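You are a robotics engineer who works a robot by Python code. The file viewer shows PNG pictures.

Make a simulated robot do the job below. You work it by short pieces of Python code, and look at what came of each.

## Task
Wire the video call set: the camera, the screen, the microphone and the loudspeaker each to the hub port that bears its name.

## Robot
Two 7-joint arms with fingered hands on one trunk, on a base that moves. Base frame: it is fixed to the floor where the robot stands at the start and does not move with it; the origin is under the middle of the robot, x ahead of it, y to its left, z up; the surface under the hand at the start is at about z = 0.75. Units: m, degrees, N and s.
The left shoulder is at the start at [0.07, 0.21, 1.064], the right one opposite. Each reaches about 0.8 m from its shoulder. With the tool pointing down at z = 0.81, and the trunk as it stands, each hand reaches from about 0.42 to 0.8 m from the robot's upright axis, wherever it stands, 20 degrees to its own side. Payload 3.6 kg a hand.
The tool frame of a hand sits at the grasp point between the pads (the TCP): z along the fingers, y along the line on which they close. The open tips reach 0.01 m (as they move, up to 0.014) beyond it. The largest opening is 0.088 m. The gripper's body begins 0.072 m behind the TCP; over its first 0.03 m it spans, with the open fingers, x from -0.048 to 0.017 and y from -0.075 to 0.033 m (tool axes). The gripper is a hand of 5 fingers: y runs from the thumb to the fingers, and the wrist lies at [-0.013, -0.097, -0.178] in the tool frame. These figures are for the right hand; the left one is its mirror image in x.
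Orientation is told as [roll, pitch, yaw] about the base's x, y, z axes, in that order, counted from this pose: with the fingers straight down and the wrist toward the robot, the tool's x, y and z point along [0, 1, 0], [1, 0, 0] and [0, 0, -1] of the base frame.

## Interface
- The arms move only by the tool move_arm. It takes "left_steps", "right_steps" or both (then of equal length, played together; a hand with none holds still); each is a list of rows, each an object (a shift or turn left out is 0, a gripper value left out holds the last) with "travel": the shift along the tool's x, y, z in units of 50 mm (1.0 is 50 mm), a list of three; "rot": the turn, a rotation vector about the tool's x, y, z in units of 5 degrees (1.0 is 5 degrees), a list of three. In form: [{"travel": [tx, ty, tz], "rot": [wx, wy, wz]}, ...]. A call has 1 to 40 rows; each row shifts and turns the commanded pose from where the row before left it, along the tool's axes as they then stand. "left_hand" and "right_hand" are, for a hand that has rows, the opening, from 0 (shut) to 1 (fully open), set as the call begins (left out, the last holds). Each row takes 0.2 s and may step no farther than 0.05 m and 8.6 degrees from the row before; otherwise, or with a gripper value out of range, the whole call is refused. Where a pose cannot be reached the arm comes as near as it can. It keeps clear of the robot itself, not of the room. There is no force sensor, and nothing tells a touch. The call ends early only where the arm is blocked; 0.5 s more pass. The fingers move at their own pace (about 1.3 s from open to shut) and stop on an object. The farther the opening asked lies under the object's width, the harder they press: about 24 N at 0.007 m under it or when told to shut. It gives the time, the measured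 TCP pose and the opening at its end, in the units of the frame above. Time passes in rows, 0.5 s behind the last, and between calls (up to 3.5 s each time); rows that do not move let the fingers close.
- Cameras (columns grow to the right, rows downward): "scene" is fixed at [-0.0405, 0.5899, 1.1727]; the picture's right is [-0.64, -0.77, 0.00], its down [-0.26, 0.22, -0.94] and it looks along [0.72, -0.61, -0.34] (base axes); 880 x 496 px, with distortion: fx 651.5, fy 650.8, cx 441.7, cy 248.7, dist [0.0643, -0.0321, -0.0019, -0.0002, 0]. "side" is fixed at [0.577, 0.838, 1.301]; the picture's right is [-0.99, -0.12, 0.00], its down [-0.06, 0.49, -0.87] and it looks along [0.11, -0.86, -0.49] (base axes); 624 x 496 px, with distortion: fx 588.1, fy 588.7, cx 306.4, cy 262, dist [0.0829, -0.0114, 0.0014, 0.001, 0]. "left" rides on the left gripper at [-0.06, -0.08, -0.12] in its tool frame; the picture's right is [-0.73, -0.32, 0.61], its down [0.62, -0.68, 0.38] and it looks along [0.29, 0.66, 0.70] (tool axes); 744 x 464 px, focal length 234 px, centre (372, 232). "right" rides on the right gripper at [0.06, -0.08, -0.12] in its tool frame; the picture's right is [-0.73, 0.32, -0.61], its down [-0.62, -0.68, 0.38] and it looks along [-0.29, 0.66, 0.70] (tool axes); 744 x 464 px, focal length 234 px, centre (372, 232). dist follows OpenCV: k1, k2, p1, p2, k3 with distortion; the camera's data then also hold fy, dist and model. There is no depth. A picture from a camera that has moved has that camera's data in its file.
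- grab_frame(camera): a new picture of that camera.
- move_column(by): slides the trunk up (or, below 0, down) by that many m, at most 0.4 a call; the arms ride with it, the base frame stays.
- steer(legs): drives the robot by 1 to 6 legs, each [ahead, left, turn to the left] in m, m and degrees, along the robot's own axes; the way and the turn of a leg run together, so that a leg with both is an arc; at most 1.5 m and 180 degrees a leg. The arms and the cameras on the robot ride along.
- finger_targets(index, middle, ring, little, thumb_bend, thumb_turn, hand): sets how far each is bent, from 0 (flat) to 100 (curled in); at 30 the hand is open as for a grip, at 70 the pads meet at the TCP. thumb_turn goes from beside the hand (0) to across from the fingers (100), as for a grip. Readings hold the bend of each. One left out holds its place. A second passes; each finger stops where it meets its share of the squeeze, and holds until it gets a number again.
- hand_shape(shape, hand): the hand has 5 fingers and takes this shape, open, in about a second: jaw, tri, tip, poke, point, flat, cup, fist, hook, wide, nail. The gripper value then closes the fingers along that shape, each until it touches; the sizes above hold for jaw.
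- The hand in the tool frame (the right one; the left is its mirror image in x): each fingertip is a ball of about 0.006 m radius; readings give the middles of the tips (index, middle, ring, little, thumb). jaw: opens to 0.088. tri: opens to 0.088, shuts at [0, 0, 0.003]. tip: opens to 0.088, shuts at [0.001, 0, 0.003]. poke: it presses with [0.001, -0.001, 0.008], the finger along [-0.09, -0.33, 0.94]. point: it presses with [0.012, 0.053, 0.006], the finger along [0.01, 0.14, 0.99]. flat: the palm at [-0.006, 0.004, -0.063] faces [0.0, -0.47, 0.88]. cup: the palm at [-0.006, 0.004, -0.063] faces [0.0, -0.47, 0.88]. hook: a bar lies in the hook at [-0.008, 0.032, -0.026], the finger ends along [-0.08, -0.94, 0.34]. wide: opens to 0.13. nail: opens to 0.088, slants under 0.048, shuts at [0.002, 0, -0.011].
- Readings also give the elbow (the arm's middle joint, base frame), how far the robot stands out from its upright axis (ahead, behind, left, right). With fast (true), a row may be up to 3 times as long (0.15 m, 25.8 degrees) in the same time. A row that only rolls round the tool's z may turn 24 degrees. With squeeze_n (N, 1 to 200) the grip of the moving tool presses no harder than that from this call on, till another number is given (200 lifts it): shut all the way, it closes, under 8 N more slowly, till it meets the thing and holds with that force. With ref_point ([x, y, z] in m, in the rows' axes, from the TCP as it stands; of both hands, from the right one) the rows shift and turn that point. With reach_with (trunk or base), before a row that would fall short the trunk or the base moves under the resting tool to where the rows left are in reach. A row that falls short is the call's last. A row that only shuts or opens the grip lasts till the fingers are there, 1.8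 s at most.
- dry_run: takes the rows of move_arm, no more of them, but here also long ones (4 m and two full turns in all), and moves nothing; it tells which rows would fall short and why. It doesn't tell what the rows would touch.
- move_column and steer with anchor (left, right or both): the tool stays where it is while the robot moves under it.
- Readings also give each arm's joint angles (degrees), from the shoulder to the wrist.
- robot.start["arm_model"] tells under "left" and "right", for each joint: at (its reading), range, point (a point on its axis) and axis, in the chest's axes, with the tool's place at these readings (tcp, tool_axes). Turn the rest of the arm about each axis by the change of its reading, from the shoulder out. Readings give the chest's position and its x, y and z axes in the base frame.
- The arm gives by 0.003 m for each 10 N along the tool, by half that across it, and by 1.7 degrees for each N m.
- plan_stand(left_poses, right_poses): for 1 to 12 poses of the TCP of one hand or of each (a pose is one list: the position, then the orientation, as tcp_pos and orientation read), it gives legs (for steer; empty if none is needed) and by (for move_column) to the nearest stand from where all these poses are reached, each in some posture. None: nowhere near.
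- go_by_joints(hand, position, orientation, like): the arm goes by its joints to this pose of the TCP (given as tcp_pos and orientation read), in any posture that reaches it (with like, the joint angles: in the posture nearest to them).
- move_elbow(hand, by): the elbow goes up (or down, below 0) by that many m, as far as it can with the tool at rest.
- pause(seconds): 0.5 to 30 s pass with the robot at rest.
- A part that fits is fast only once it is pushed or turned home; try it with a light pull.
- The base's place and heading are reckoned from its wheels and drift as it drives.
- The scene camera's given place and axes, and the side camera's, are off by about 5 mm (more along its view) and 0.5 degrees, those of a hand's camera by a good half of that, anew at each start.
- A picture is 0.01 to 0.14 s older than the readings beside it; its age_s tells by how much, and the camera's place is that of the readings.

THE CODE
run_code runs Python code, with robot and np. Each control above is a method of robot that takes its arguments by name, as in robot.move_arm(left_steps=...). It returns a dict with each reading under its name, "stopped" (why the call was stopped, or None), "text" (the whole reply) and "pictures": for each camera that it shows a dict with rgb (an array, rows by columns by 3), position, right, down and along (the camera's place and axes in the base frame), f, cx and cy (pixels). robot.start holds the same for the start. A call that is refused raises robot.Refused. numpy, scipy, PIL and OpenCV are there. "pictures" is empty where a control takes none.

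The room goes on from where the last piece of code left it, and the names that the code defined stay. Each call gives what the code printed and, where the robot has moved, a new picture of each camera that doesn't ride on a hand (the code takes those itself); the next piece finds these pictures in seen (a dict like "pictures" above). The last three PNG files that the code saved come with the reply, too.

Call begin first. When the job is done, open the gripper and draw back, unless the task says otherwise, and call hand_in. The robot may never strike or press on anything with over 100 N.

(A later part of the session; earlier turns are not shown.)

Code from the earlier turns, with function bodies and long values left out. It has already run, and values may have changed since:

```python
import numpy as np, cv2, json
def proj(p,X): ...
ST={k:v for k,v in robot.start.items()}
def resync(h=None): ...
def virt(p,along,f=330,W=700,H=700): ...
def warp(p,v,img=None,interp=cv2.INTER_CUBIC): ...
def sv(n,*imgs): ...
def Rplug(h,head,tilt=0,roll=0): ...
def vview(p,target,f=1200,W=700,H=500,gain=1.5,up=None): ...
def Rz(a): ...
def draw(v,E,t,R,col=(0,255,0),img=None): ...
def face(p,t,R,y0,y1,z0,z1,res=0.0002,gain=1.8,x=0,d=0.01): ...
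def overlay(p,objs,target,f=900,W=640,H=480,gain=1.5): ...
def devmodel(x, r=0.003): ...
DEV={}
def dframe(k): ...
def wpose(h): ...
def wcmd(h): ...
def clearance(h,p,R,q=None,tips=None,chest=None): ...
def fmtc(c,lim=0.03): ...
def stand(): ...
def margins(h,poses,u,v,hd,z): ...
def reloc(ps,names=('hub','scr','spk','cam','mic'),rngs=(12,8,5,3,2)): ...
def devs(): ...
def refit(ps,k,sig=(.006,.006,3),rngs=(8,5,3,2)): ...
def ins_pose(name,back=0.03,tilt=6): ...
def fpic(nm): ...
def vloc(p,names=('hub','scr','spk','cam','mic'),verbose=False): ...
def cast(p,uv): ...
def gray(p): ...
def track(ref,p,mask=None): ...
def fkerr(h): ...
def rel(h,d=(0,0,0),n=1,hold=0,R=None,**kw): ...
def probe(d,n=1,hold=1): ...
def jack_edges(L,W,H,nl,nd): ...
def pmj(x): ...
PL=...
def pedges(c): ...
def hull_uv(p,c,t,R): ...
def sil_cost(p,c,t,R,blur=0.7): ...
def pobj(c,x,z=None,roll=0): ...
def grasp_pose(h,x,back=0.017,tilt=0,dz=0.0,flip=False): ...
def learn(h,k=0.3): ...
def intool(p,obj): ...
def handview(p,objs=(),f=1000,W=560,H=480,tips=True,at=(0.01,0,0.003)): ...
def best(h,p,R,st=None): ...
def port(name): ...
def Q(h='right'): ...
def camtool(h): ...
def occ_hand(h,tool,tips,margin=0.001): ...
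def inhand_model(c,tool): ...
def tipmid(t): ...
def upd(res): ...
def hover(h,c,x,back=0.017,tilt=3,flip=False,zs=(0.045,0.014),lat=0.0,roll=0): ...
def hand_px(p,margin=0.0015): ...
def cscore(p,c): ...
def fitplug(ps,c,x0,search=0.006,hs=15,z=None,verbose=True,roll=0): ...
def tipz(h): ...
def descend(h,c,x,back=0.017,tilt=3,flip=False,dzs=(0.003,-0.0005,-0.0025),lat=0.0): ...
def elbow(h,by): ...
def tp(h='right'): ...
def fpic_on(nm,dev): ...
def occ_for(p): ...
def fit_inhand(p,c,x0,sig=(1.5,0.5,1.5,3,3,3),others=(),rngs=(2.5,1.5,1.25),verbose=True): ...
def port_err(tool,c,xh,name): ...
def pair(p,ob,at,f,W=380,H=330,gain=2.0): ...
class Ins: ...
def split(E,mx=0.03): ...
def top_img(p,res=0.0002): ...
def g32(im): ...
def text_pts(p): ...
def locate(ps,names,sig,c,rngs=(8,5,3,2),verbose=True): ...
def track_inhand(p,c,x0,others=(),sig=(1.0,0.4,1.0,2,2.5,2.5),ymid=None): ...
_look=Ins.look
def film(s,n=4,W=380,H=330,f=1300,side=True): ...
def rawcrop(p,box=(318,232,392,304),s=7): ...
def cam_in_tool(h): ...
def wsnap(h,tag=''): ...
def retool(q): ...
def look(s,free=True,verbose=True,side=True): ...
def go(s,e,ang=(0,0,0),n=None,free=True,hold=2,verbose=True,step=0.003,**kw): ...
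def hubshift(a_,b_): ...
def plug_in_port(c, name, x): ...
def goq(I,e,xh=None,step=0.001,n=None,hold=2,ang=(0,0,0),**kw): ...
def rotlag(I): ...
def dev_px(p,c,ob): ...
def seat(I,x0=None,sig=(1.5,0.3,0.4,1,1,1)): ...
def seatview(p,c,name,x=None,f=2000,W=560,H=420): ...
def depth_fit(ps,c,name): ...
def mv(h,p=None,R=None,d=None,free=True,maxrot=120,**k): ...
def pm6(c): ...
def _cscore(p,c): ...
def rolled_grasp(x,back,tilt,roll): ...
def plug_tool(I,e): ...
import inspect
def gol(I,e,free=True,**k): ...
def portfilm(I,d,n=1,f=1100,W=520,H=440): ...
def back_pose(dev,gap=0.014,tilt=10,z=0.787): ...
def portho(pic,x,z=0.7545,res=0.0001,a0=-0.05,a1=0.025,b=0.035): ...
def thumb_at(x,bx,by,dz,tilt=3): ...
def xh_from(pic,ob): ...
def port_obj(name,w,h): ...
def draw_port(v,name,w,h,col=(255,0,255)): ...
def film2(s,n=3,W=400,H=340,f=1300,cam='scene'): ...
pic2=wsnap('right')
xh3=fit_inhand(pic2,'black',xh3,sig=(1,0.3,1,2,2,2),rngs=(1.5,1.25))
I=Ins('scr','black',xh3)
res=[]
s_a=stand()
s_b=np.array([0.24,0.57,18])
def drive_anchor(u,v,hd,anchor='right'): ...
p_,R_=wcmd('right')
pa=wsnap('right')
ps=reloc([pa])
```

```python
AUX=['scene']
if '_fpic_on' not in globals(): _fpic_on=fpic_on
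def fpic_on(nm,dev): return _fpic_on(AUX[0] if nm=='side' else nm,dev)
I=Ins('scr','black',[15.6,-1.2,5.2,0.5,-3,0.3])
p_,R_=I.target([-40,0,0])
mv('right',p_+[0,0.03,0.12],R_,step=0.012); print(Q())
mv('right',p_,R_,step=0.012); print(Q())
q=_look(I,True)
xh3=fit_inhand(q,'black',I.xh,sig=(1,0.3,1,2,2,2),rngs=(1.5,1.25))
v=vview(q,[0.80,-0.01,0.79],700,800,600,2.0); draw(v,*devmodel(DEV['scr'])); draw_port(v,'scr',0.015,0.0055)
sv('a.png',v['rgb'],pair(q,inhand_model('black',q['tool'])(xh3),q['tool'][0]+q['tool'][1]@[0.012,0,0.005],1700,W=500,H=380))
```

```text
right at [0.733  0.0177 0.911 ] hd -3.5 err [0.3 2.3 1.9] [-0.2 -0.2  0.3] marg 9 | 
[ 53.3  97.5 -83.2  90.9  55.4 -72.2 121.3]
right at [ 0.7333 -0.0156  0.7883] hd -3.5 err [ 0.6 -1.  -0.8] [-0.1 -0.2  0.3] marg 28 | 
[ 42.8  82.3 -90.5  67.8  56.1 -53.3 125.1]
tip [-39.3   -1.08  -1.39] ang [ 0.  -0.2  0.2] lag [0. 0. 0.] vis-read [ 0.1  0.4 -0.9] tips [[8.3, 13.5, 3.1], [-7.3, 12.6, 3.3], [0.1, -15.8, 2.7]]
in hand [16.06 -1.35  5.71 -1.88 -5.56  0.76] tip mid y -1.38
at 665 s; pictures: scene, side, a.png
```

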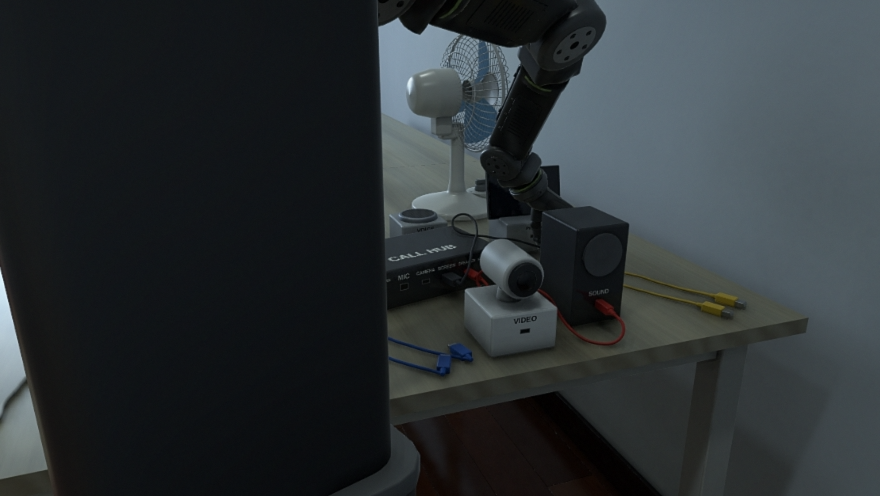

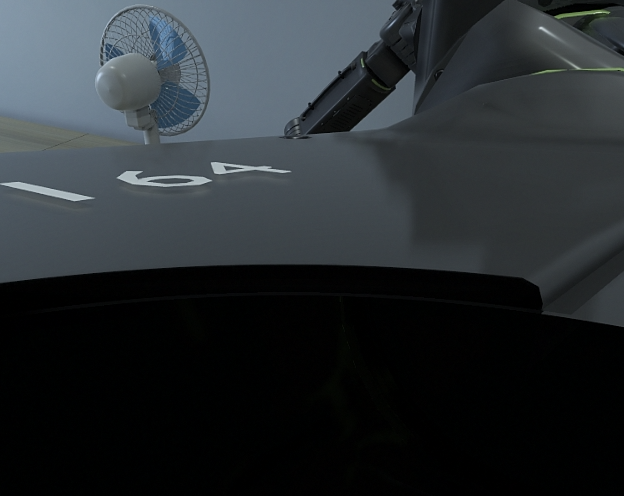

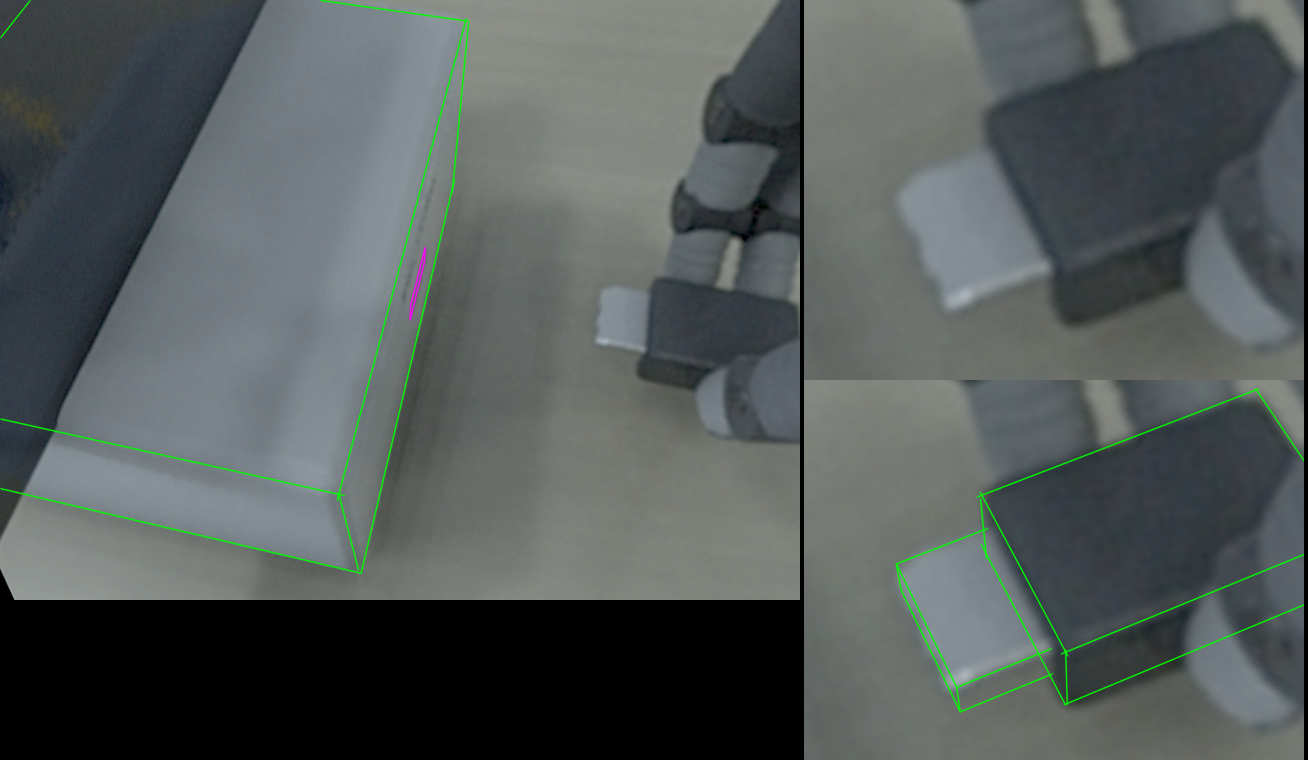

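```python
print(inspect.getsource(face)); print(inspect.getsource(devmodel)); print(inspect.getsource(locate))
I.xh=xh3.copy()
p_,R_=I.target([-40,0,0])
mv('right',p_+[-0.045,0,0.0],Rplug('right',15,6),step=0.012)
qa=vloc(wsnap('right'),('scr',),verbose=True)
t_,Rd=dframe('scr')
im=face(qa,t_,Rd,-0.06,0.06,0.745,0.82,res=0.00015)
sv('a.png',im)
v=vview(qa,[0.81,-0.015,0.79],800,800,600,2.0); draw(v,*devmodel(DEV['scr'])); draw_port(v,'scr',0.015,0.0055); sv('b.png',v['rgb'])
```

```text
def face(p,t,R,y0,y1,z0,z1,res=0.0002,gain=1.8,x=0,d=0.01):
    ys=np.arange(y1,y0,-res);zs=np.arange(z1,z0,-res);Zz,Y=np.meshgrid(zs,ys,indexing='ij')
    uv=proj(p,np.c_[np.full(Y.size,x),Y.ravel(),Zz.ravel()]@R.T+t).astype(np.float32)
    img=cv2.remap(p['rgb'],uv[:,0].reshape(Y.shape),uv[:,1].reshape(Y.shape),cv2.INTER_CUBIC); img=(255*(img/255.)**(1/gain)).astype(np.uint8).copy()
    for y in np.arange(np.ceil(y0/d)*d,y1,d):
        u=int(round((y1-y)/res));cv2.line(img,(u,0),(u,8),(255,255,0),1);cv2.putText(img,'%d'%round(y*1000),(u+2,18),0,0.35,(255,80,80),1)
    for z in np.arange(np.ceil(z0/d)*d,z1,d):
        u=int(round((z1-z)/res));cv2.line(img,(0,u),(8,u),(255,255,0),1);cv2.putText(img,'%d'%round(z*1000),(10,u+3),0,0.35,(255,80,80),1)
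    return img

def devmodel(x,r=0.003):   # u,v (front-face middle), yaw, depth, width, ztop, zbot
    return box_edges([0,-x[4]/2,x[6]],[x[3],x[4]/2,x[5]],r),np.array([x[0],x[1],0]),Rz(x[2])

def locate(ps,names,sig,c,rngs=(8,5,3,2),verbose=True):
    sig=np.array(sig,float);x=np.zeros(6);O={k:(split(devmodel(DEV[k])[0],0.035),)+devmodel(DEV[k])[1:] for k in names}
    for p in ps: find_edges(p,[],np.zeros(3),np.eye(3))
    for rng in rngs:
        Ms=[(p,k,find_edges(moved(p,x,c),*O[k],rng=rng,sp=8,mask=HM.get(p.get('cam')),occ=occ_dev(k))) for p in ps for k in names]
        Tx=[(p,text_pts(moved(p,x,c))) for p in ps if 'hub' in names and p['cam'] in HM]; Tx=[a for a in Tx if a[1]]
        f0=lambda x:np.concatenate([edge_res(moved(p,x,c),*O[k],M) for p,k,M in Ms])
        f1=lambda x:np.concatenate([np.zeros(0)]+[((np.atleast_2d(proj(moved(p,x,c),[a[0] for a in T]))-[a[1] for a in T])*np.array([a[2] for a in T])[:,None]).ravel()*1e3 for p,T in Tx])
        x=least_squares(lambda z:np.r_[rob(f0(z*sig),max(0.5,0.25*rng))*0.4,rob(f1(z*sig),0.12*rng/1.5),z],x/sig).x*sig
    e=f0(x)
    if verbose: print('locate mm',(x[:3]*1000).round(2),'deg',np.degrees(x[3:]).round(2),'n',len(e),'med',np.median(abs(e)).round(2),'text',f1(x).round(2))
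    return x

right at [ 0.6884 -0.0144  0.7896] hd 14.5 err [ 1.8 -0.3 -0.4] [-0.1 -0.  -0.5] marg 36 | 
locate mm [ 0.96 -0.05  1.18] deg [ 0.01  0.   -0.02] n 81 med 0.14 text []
at 666 s; pictures: scene, side, a.png, b.png
```

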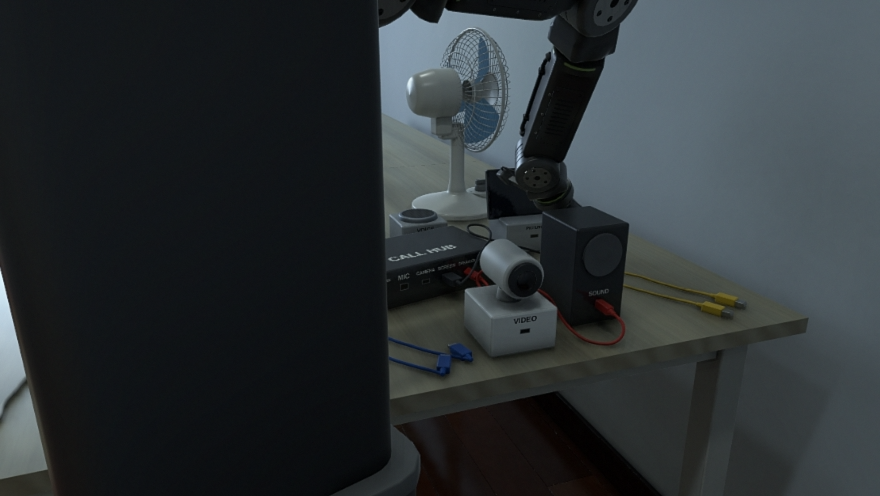

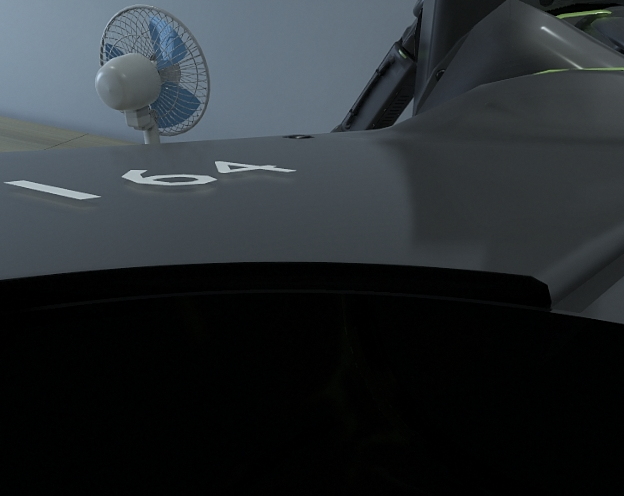

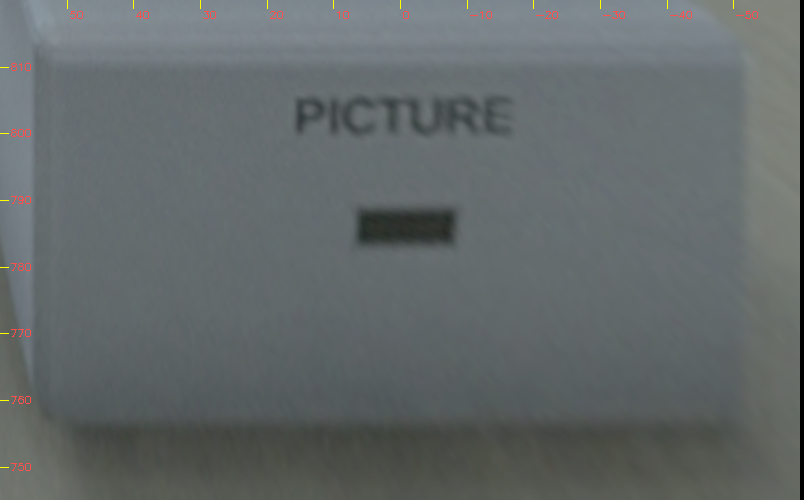

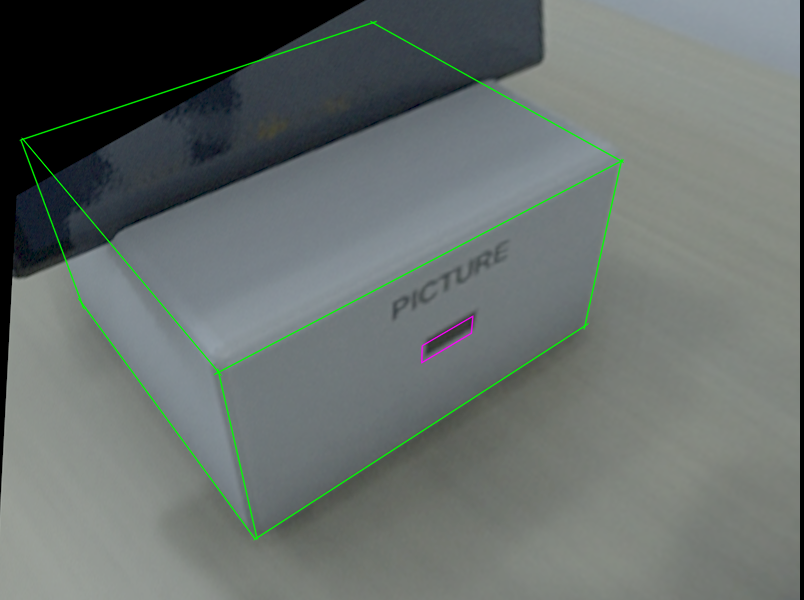

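```python
def port_ray(p,name,w=0.015,h=0.0055,res=0.0001,dark=True):
    pt,hd=port(name);Rh=Rz(hd);ys=np.arange(w/2+0.007,-w/2-0.007,-res);zs=np.arange(h/2+0.006,-h/2-0.007,-res);Zz,Y=np.meshgrid(zs,ys,indexing='ij')
    uv=proj(p,np.c_[np.zeros(Y.size),Y.ravel(),Zz.ravel()]@Rh.T+pt).astype(np.float32)
    g=cv2.remap(cv2.cvtColor(p['rgb'],cv2.COLOR_RGB2GRAY).astype(np.float32),uv[:,0].reshape(Y.shape),uv[:,1].reshape(Y.shape),cv2.INTER_CUBIC)
    bg=np.median(g);lo=np.percentile(g,5);a=np.clip((bg-g)/(bg-lo),0,1)
    n,lab,st,_=cv2.connectedComponentsWithStats((a>0.5).astype(np.uint8));k=1+np.argmax(st[1:,4]);m=cv2.dilate((lab==k).astype(np.uint8),np.ones((9,9),np.uint8))>0
    wt=np.clip((a-0.25)/0.5,0,1)*m;y=(wt*Y).sum()/wt.sum();z=(wt*Zz).sum()/wt.sum()
    X=pt+Rh@[0,y,z];d=X-p['position'];return p['position'],d/np.linalg.norm(d),(round(y*1000,2),round(z*1000,2),st[k,2]*res*1000,st[k,3]*res*1000),np.uint8(np.clip(g*2,0,255))
def tri_rays(rs,prior=None):
    A=sum(np.eye(3)-np.outer(r[1],r[1]) for r in rs);b=sum((np.eye(3)-np.outer(r[1],r[1]))@r[0] for r in rs);X=np.linalg.solve(A,b)
    return X,[round(float(np.linalg.norm((np.eye(3)-np.outer(r[1],r[1]))@(X-r[0]))*1000),2) for r in rs],np.sqrt(np.diag(np.linalg.inv(A)))*0.5
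PV=[wsnap('right')]
for dp,hd,tl in (([-0.045,-0.03,0.0],30,6),([-0.03,-0.06,0.0],15,10),([-0.02,-0.03,0.005],10,15),([-0.02,0.0,0.0],0,10),([0.0,0.0,0.0],0,12),([-0.015,0.0,0.0],-3.5,6)):
    mv('right',p_+dp,Rplug('right',hd,tl),step=0.015,hold=2,quiet=True); PV.append(wsnap('right'))
rs=[port_ray(p,'scr') for p in PV]
for r,p in zip(rs,PV): print(r[2],p['position'].round(3))
X,res_,sg=tri_rays(rs); print(Rz(port('scr')[1]).T@(X-port('scr')[0])*1000,res_,sg)
sv('a.png',*[np.dstack([r[3]]*3)[::2,::2] for r in rs])
```

```text
(np.float64(-1.73), np.float64(-1.21), np.float64(15.2), np.float64(5.6)) [0.71  0.076 0.914]
(np.float64(-1.43), np.float64(-1.31), np.float64(15.2), np.float64(5.6)) [0.686 0.048 0.913]
(np.float64(-1.55), np.float64(0.06), np.float64(15.3), np.float64(5.6)) [0.715 0.013 0.918]
(np.float64(-1.51), np.float64(-0.91), np.float64(15.3), np.float64(5.6)) [0.722 0.04  0.925]
(np.float64(-0.91), np.float64(0.92), np.float64(15.100000000000001), np.float64(5.7)) [0.748 0.066 0.918]
(np.float64(-1.86), np.float64(-1.19), np.float64(15.100000000000001), np.float64(6.0)) [0.762 0.066 0.917]
(np.float64(-1.6), np.float64(-1.92), np.float64(15.4), np.float64(6.200000000000001)) [0.766 0.063 0.913]
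[ 0.1383 -1.6047 -1.0347] [0.23, 0.35, 0.48, 0.07, 0.7, 0.24, 0.56] [0.429  0.4608 0.7941]
at 673 s; pictures: scene, side, a.png
```

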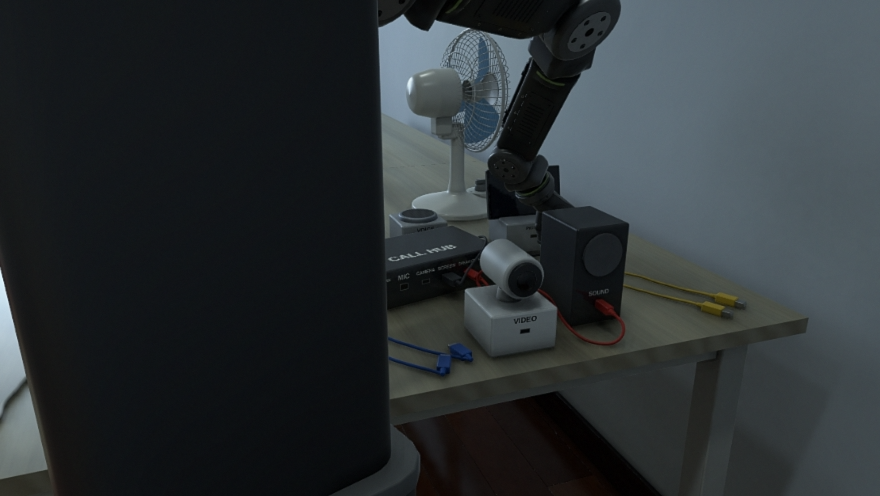

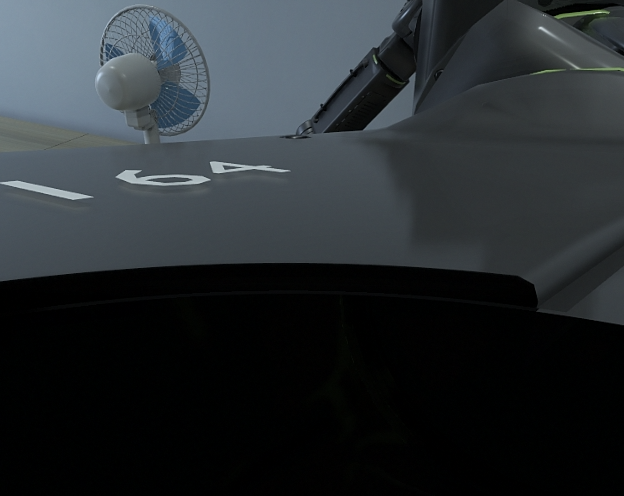

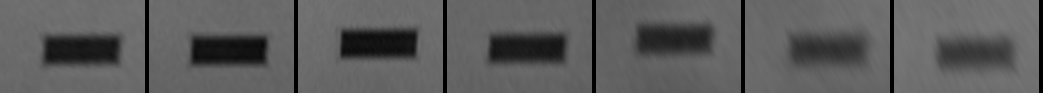

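```python
xs_=np.array([fit_inhand(p,'black',[16,-1.55,5.5,-1.5,-5,0.7],sig=(1,0.05,1,1.5,2,1.5),rngs=(1.5,1.25),verbose=False) for p in PV]); print(xs_.round(1)); print([tipmid(p['tips']) for p in PV])
I.xh=np.median(xs_,0); I.B=[]; I.VR=[]; I.poff=np.array([0.1,-1.55,-0.85]); I.hist=[]
def app(I,x,free=True,dy=0,dz=0,**k):
    goq(I,[x,dy,dz],**k); q=_look(I,free,False); Rh=Rz(port(I.name)[1]); vr=Rh.T@(q['tool'][0]-q['read'][0])*1000
    if free: I.VR.append(vr); I.trim=I.poff+np.mean(I.VR[-8:],0)
    I.err=I.e-I.trim; I.hist.append((q,I.xh.copy(),fpic_on('side',I.dev)))
    print('err',I.err.round(1),'ang',I.r.round(1),'lag',I.lag.round(1),'vis-read',vr.round(1),'trim',I.trim.round(1),tp()[0]); return q
I.trim=I.poff.copy()
p_,R_=I.target([-20,0,0]); mv('right',p_,R_,step=0.01)
for x_ in (-15,-11,-8,-5,-3): app(I,x_,step=0.003)
sv('a.png',*film2(I,3))
```

```text
[[16.8 -1.5  4.8 -2.2 -5.4  2.4]
 [16.6 -1.5  4.7 -1.6 -6.2  2.2]
 [16.7 -1.5  4.7 -1.  -6.   2.3]
 [16.4 -1.5  4.7 -1.4 -5.2  1.8]
 [16.4 -1.5  4.8 -1.3 -5.7  1.7]
 [16.5 -1.5  4.8 -1.1 -6.1  1.9]
 [16.3 -1.5  4.8 -1.1 -5.6  1.5]]
[-1.78, -1.55, -1.55, -1.55, -1.55, -1.55, -1.55]
right at [ 0.7514 -0.0184  0.7884] hd -2.3 err [-0.3  0.   1.4] [-0.1 -0.3  0. ] marg 32 | 
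err [-15.   -0.1  -1.8] ang [-0.  -0.2  0. ] lag [0. 0. 0.] vis-read [ 1.2 -0.5 -0.6] trim [ 1.3 -2.  -1.5] [[8.3, 13.5, 3.1], [-7.5, 13.1, 3.5], [0.4, -16.4, 3.1]]
err [-11.    0.1   0.5] ang [0.1 0.4 0.1] lag [0.  0.  0.1] vis-read [ 1.4 -0.5 -1.6] trim [ 1.4 -2.  -2. ] [[8.3, 13.5, 3.1], [-7.5, 13.1, 3.5], [0.4, -16.4, 3.1]]
err [-8.1  0.4  1.3] ang [-0.1 -0.   0. ] lag [-0.1  0.5  0.9] vis-read [ 0.8  0.7 -0.8] trim [ 1.2 -1.6 -1.9] [[8.3, 13.5, 3.1], [-7.5, 13.1, 3.5], [0.4, -16.4, 3.1]]
err [-5.7 -0.2  0.5] ang [-0.  -0.1  0. ] lag [-0.7 -0.2  0.4] vis-read [ 0.4 -0.1 -0.8] trim [ 1.  -1.6 -1.8] [[8.3, 13.5, 3.1], [-7.5, 13.1, 3.5], [0.4, -16.4, 3.1]]
err [-3.1 -0.   0.8] ang [-0. -0. -0.] lag [-0.3 -0.   0.7] vis-read [ 0.1 -0.3 -0.7] trim [ 0.9 -1.7 -1.8] [[8.3, 13.5, 3.1], [-7.5, 13.1, 3.5], [0.4, -16.4, 3.1]]
at 679 s; pictures: scene, side, a.png
```

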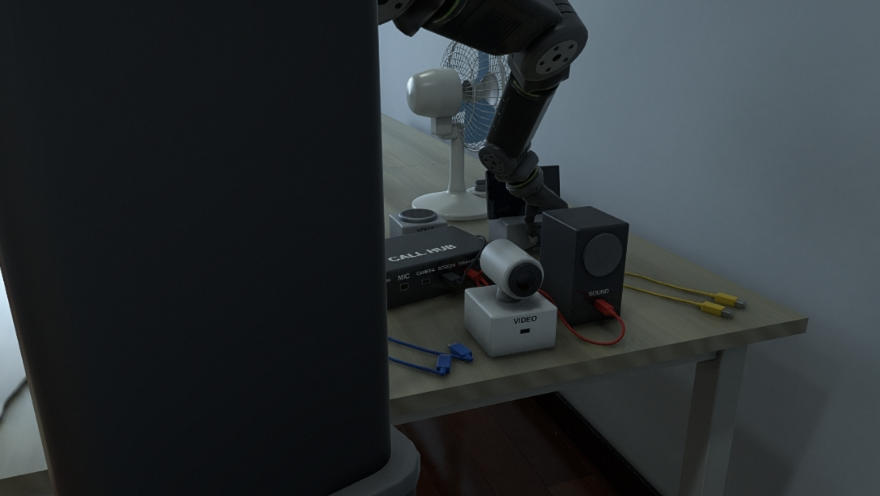

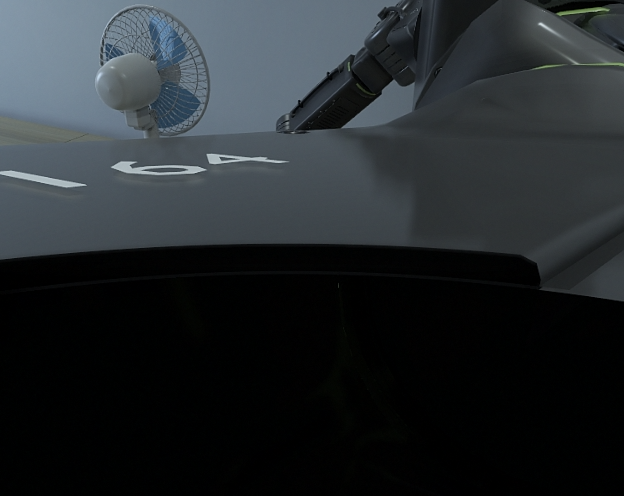

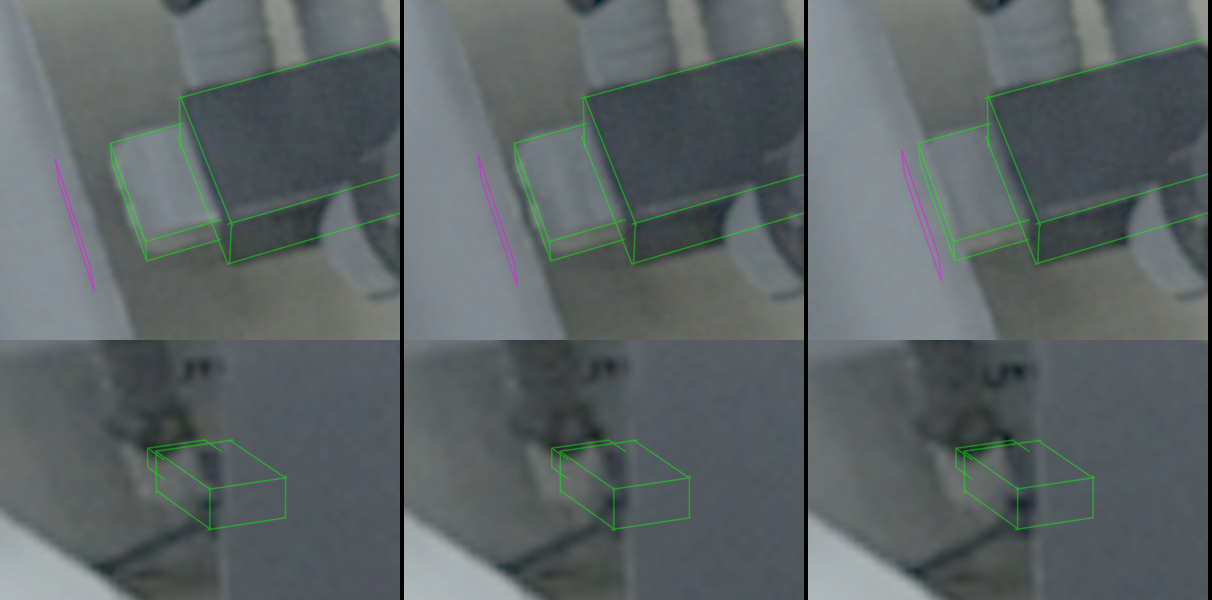

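```python
I.B=I.B[-4:]
for k in range(3):
    app(I,-1.6+0.2*k,dz=-0.2,n=1)
    if abs(I.err[1])<0.55 and abs(I.err[2]+0.2)<0.55: break
sc0=fpic('scene'); SBS=(482,160,560,200)
app(I,3.5,free=False,dz=-0.2,step=0.0007)
sv('a.png',*film2(I,2,W=500,H=400,f=1500))
```

```text
err [-1.4  0.2 -0.7] ang [-0.  -0.1  0. ] lag [ 0.1  0.1 -0.5] vis-read [ 0.5  0.1 -1.1] trim [ 0.8 -1.7 -1.8] [[8.3, 13.5, 3.1], [-8.0, 13.4, 4.0], [0.4, -16.4, 3.1]]
err [ 0.9 -0.7 -0.2] ang [-0.1  0.1 -0.1] lag [-2.6 -0.7  0. ] vis-read [ 0.6 -0.  -1.1] trim [ 0.8 -1.7 -1.8] [[6.4, 13.1, 2.2], [-7.5, 13.7, 3.7], [-0.4, -16.3, 2.4]]
at 682 s; pictures: scene, side, a.png
```

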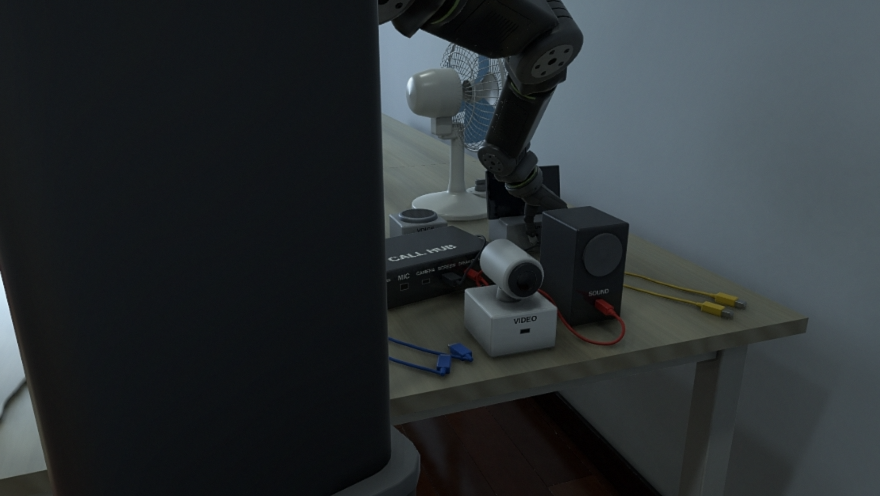

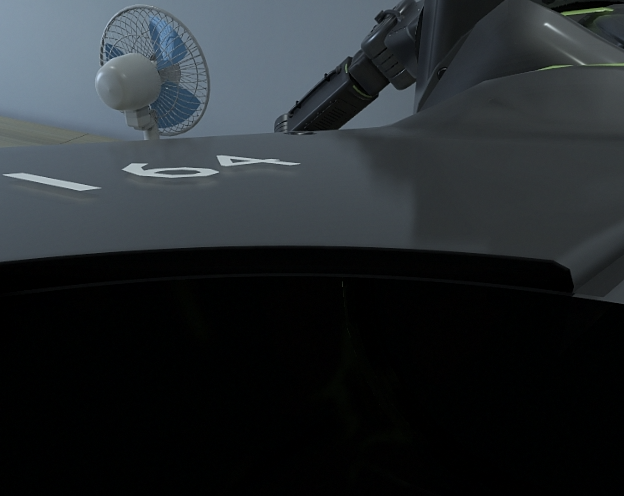

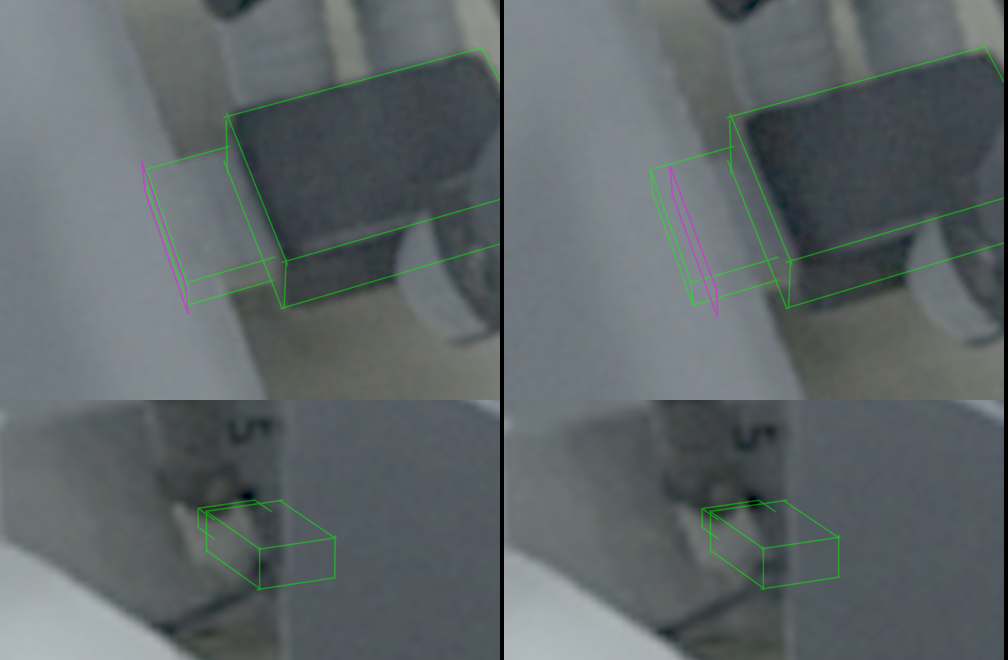

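```python
def inhand_now(I,q=None):
    q=q or I.p; x=fit_inhand(q,I.c,I.xh,sig=(1.5,0.05,1,0.5,2,1),rngs=(2.5,1.5,1.25),verbose=False); return x
def attempt(I,dy,dz,x1=2.8,x0=-1.6,tol=0.5):
    for k in range(4):
        app(I,x0+0.15*(k%2),dy=dy,dz=dz,n=2 if k==0 else 1)
        if abs(I.err[1]-dy)<tol and abs(I.err[2]-dz)<tol: break
        I.B=I.B[-3:]
    xa=inhand_now(I)
    app(I,x1,free=False,dy=dy,dz=dz,step=0.0009); xb=inhand_now(I)
    print('   inhand before',xa.round(1),'after',xb.round(1),'=> depth',round(I.err[0]+xb[0]-xa[0],1)); return I.err[0]+xb[0]-xa[0]
attempt(I,0.5,0.9)
sv('a.png',*film2(I,2,W=500,H=400,f=1500))
```

```text
err [-1.5 -0.2  0.2] ang [-0.1  0.  -0. ] lag [ 0.1 -0.5 -0.5] vis-read [ 0.7  0.7 -0.5] trim [ 0.8 -1.5 -1.7] [[6.7, 14.5, 3.0], [-7.8, 11.3, 3.4], [1.5, -17.1, 3.2]]
err [-1.7  0.1  0.1] ang [-0.1  0.  -0.1] lag [-0.2 -0.2 -0.6] vis-read [ 0.6  0.6 -0.5] trim [ 0.8 -1.5 -1.7] [[6.7, 14.5, 3.0], [-7.8, 11.3, 3.4], [0.6, -16.5, 3.2]]
err [-1.3  0.   1.2] ang [-0.1  0.  -0.1] lag [ 0.1 -0.3  0.2] vis-read [ 0.2  0.2 -1.4] trim [ 0.7 -1.4 -1.8] [[6.7, 14.5, 3.0], [-7.8, 11.3, 3.4], [0.6, -16.5, 3.2]]
err [0.8 0.4 1.2] ang [-0.1  0.1  0. ] lag [-2.  -0.1  0.4] vis-read [ 0.5  0.2 -1.4] trim [ 0.7 -1.4 -1.8] [[7.0, 13.1, 4.3], [-7.8, 11.3, 3.4], [-0.9, -16.1, 2.8]]
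   inhand before [15.7 -1.5  4.2 -1.5 -3.6  3.6] after [15.3 -1.6  6.1 -1.6 -7.3  2.2] => depth 0.5
at 686 s; pictures: scene, side, a.png
```

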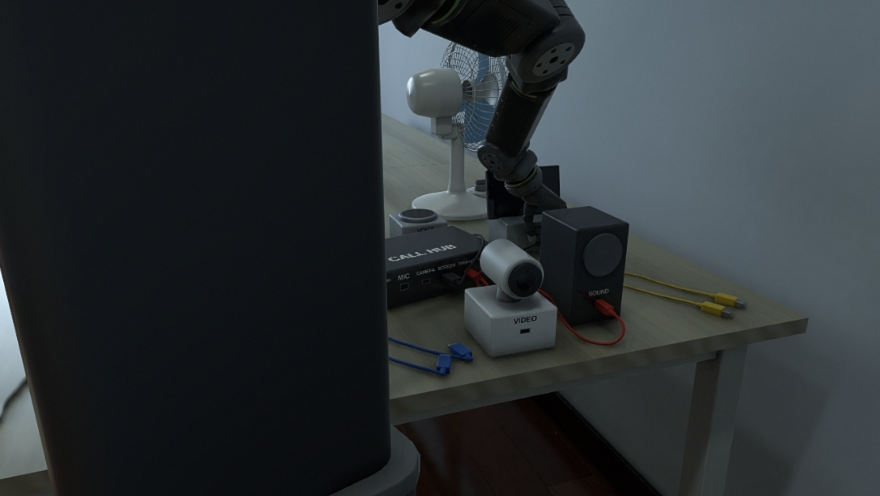

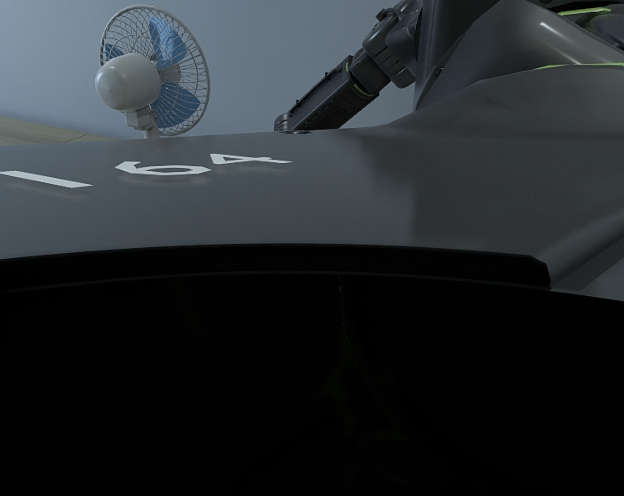

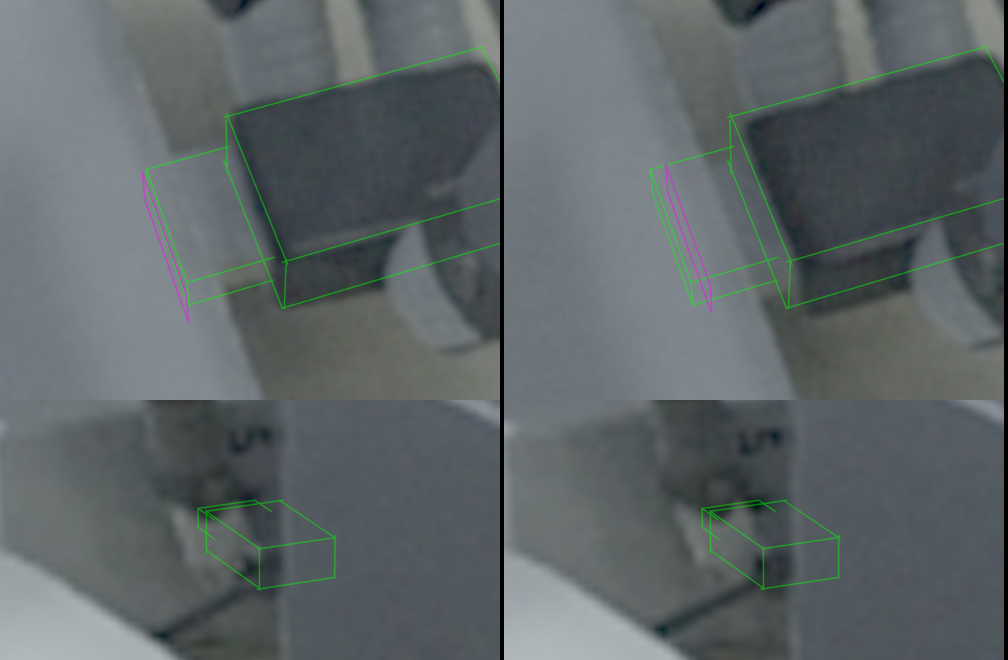

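```python
def avgsnap(h,n=6):
    p=wsnap(h); acc=p['rgb'].astype(np.float32)
    for i in range(n-1): acc+=robot.grab_frame(camera=h)['pictures'][h]['rgb']
    p=dict(p); p['rgbf']=acc/n; p['rgb']=np.uint8(np.round(acc/n)); return p
def zoomtool(p,at=(0.016,0,0.005),f=2600,W=700,H=560,obs=(),lo=2,hi=99.7):
    t,R=p['tool']; v=virt(p,t+R@np.array(at)-p['position'],f,W,H); im=warp(p,v,p.get('rgbf',p['rgb']).astype(np.float32)); g=np.clip(im,0,255)**0.6
    a,b=np.percentile(g,[lo,hi]); v['rgb']=np.uint8(np.clip((g-a)/(b-a),0,1)*255).copy(); raw=v['rgb'].copy()
    for o in obs: draw(v,*o)
    return raw,v
goq(I,[-22,0,0],step=0.004)
pz=avgsnap('right')
xa=fit_inhand(pz,'black',I.xh,sig=(1.5,0.05,1,1.5,2,1.5),rngs=(2.5,1.5,1.25))
raw,v=zoomtool(pz,obs=[inhand_model('black',pz['tool'])(xa)])
sv('a.png',raw,v['rgb'])
```

```text
in hand [16.29 -1.54  5.47 -1.85 -7.26  3.21] tip mid y -2.17
at 688 s; pictures: scene, side, a.png
```

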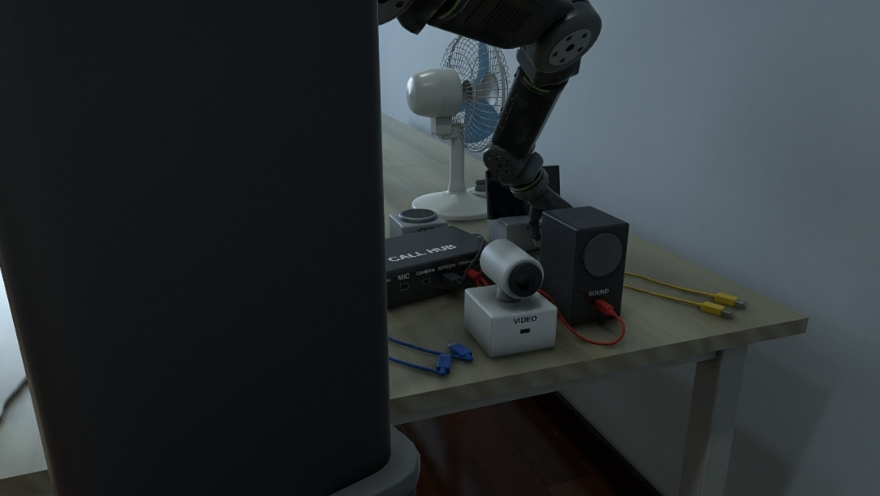

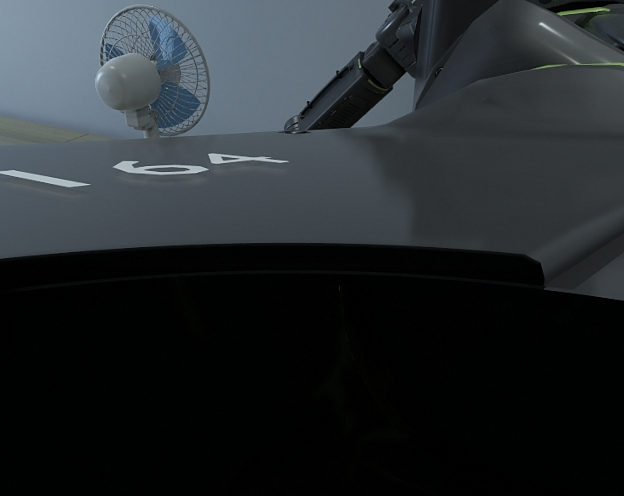

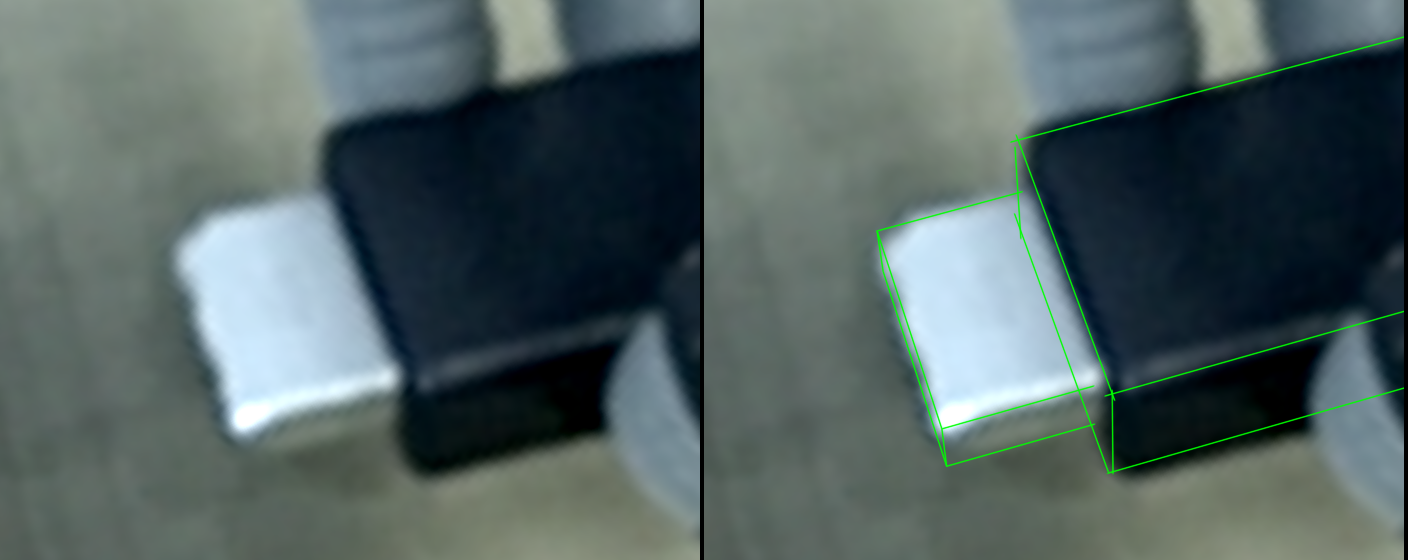

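```python
def remeasure(I,y=None,x=-10):
    app(I,x,step=0.003); pz=avgsnap(I.h,3); x0=I.xh.copy()
    if y is not None: x0[1]=y
    I.xh=fit_inhand(pz,I.c,x0,sig=(1.5,0.05,1,1,2,1.5),rngs=(2.5,1.5,1.25)); return pz
def nose_tool(I,x):
    _,t,Rt=inhand_model(I.c,(np.zeros(3),np.eye(3)))(x); return (t+Rt@[PL[I.c]['nl'],0,0])*1000
I.xh=xa.copy()
remeasure(I,-1.8)
d_=attempt(I,-0.9,0.0)
sv('a.png',*film2(I,2,W=500,H=400,f=1500))
```

```text
err [-9.5 -1.   0.4] ang [ 0.   0.2 -0.2] lag [ 0.2 -0.6  0.5] vis-read [ 0.   0.1 -0.4] trim [ 0.5 -1.3 -1.6] [[8.2, 14.3, 3.1], [-7.8, 11.3, 3.4], [0.0, -16.3, 2.9]]
in hand [16.78 -1.8   4.39 -1.86 -9.64  6.49] tip mid y -1.75
err [-2.3 -0.9  0.5] ang [ 0.1 -0.   0.1] lag [-0.6 -0.2  0.4] vis-read [ 1.1 -0.3 -1.1] trim [ 0.5 -1.4 -1.6] [[8.2, 14.3, 3.1], [-7.8, 11.3, 3.4], [0.0, -16.3, 2.9]]
err [-0.6 -1.4  0.4] ang [ 0.1 -0.1  0.1] lag [ 0.8 -0.4  0.3] vis-read [ 1.3 -0.4 -1. ] trim [ 0.7 -1.5 -1.7] [[8.2, 14.3, 3.1], [-7.8, 11.3, 3.4], [0.0, -16.3, 2.9]]
err [-0.2 -0.3  0.2] ang [ 0.2 -0.   0.1] lag [1.2 0.4 0.2] vis-read [ 1.1 -0.8 -0.5] trim [ 0.8 -1.5 -1.6] [[8.2, 14.3, 3.1], [-7.8, 11.3, 3.4], [0.0, -16.3, 2.9]]
err [-0.9  0.4 -0.1] ang [ 0.2 -0.   0.1] lag [ 0.6  0.9 -0. ] vis-read [ 1.8 -0.7 -0.7] trim [ 1.  -1.6 -1.6] [[8.2, 14.3, 3.1], [-7.8, 11.3, 3.4], [0.0, -16.3, 2.9]]
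err [ 0.6 -0.7 -1. ] ang [ 0.2 -0.   0.1] lag [-2.2  0.2 -1.1] vis-read [ 1.5  0.4 -1.2] trim [ 1.  -1.6 -1.6] [[7.5, 12.3, 2.9], [-7.8, 11.3, 3.4], [0.0, -16.3, 2.9]]
   inhand before [ 16.4  -1.8   4.2  -1.9 -12.2   8.4] after [ 15.7  -1.8   4.6  -2.  -11.7   7.2] => depth -0.1
at 694 s; pictures: scene, side, a.png
```

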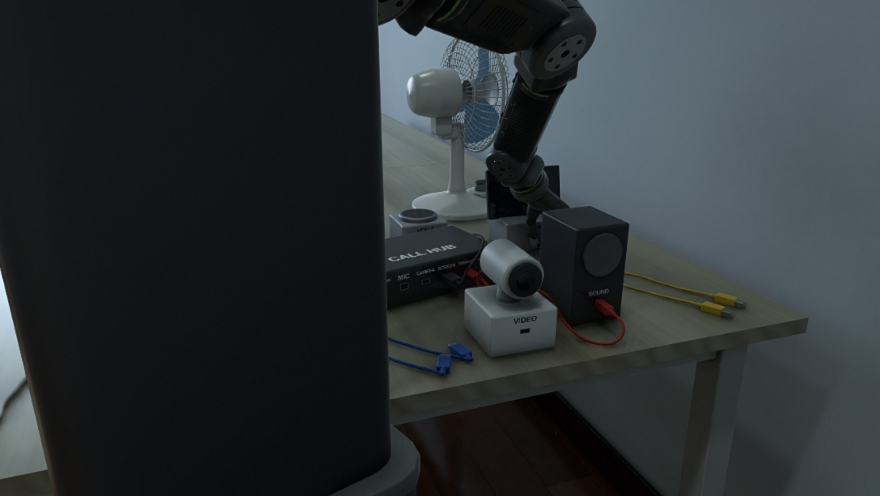

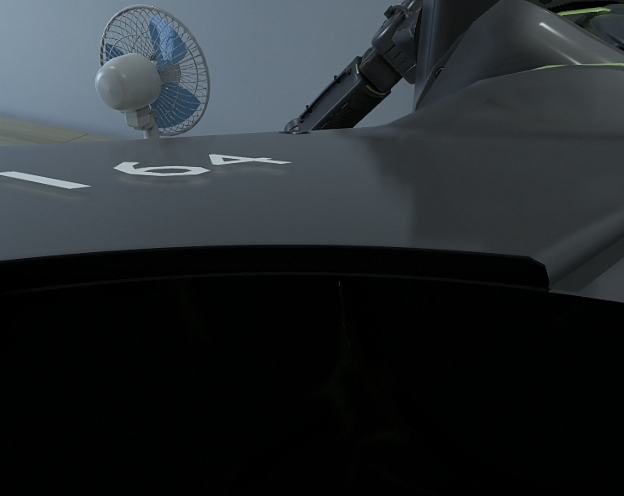

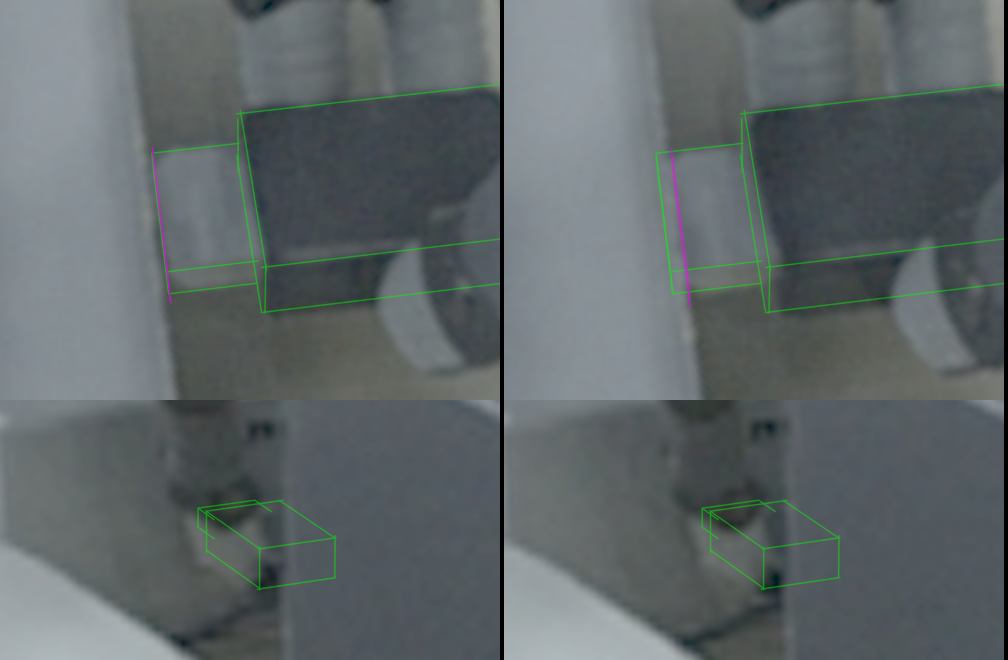

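```python
goq(I,[-14,0,0],step=0.003)
pz=avgsnap('right',4)
I.xh=fit_inhand(pz,'black',[16.3,-1.8,5.2,-1.8,-6,2.0],sig=(1.5,0.05,1,1,2,0.2),rngs=(2.5,1.5,1.25)); print(nose_tool(I,I.xh).round(1),tp())
goq(I,[-8,0,0],ang=(0,-7,9),step=0.003); goq(I,[-6,0,0],ang=(0,-14,18),step=0.003); goq(I,[-5,0,0],ang=(0,-18,24),step=0.003)
pz=avgsnap('right',6); xa=fit_inhand(pz,'black',I.xh,sig=(1.5,0.05,1,1,2,0.2),rngs=(2.5,1.5,1.25))
print(port_err(pz['tool'],'black',xa,'scr')[0]-I.poff, fmtc(clearance('right',*pz['tool'],Q()),0.02))
raw,v=zoomtool(pz,at=(0.022,0,0.007),obs=[inhand_model('black',pz['tool'])(xa)])
pt,hd=port('scr');c=[np.array([0,a,b])+I.poff*1e-3 for a,b in ((-.0076,-.0028),(.0076,-.0028),(.0076,.0028),(-.0076,.0028))]
uv=proj(v,np.array([pt+Rz(hd)@x for x in c])); cv2.polylines(v['rgb'],[np.round(uv*8).astype(np.int32)],True,(255,0,255),1,cv2.LINE_AA,3)
sv('a.png',raw,v['rgb'])
```

```text
in hand [16.51 -1.8   3.71 -1.65 -2.48  2.11] tip mid y -1.17
[25.5 -1.5  4.1] ([[6.6, 14.2, 4.1], [-7.8, 11.3, 3.4], [1.1, -15.1, 3.0]], 0.0134)
in hand [16.58 -1.81  4.49 -1.92 -5.46  2.17] tip mid y -2.05
[-5.3965 -1.1273 -0.5738] scr-index 9, table-middle 17
at 699 s; pictures: scene, side, a.png
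```

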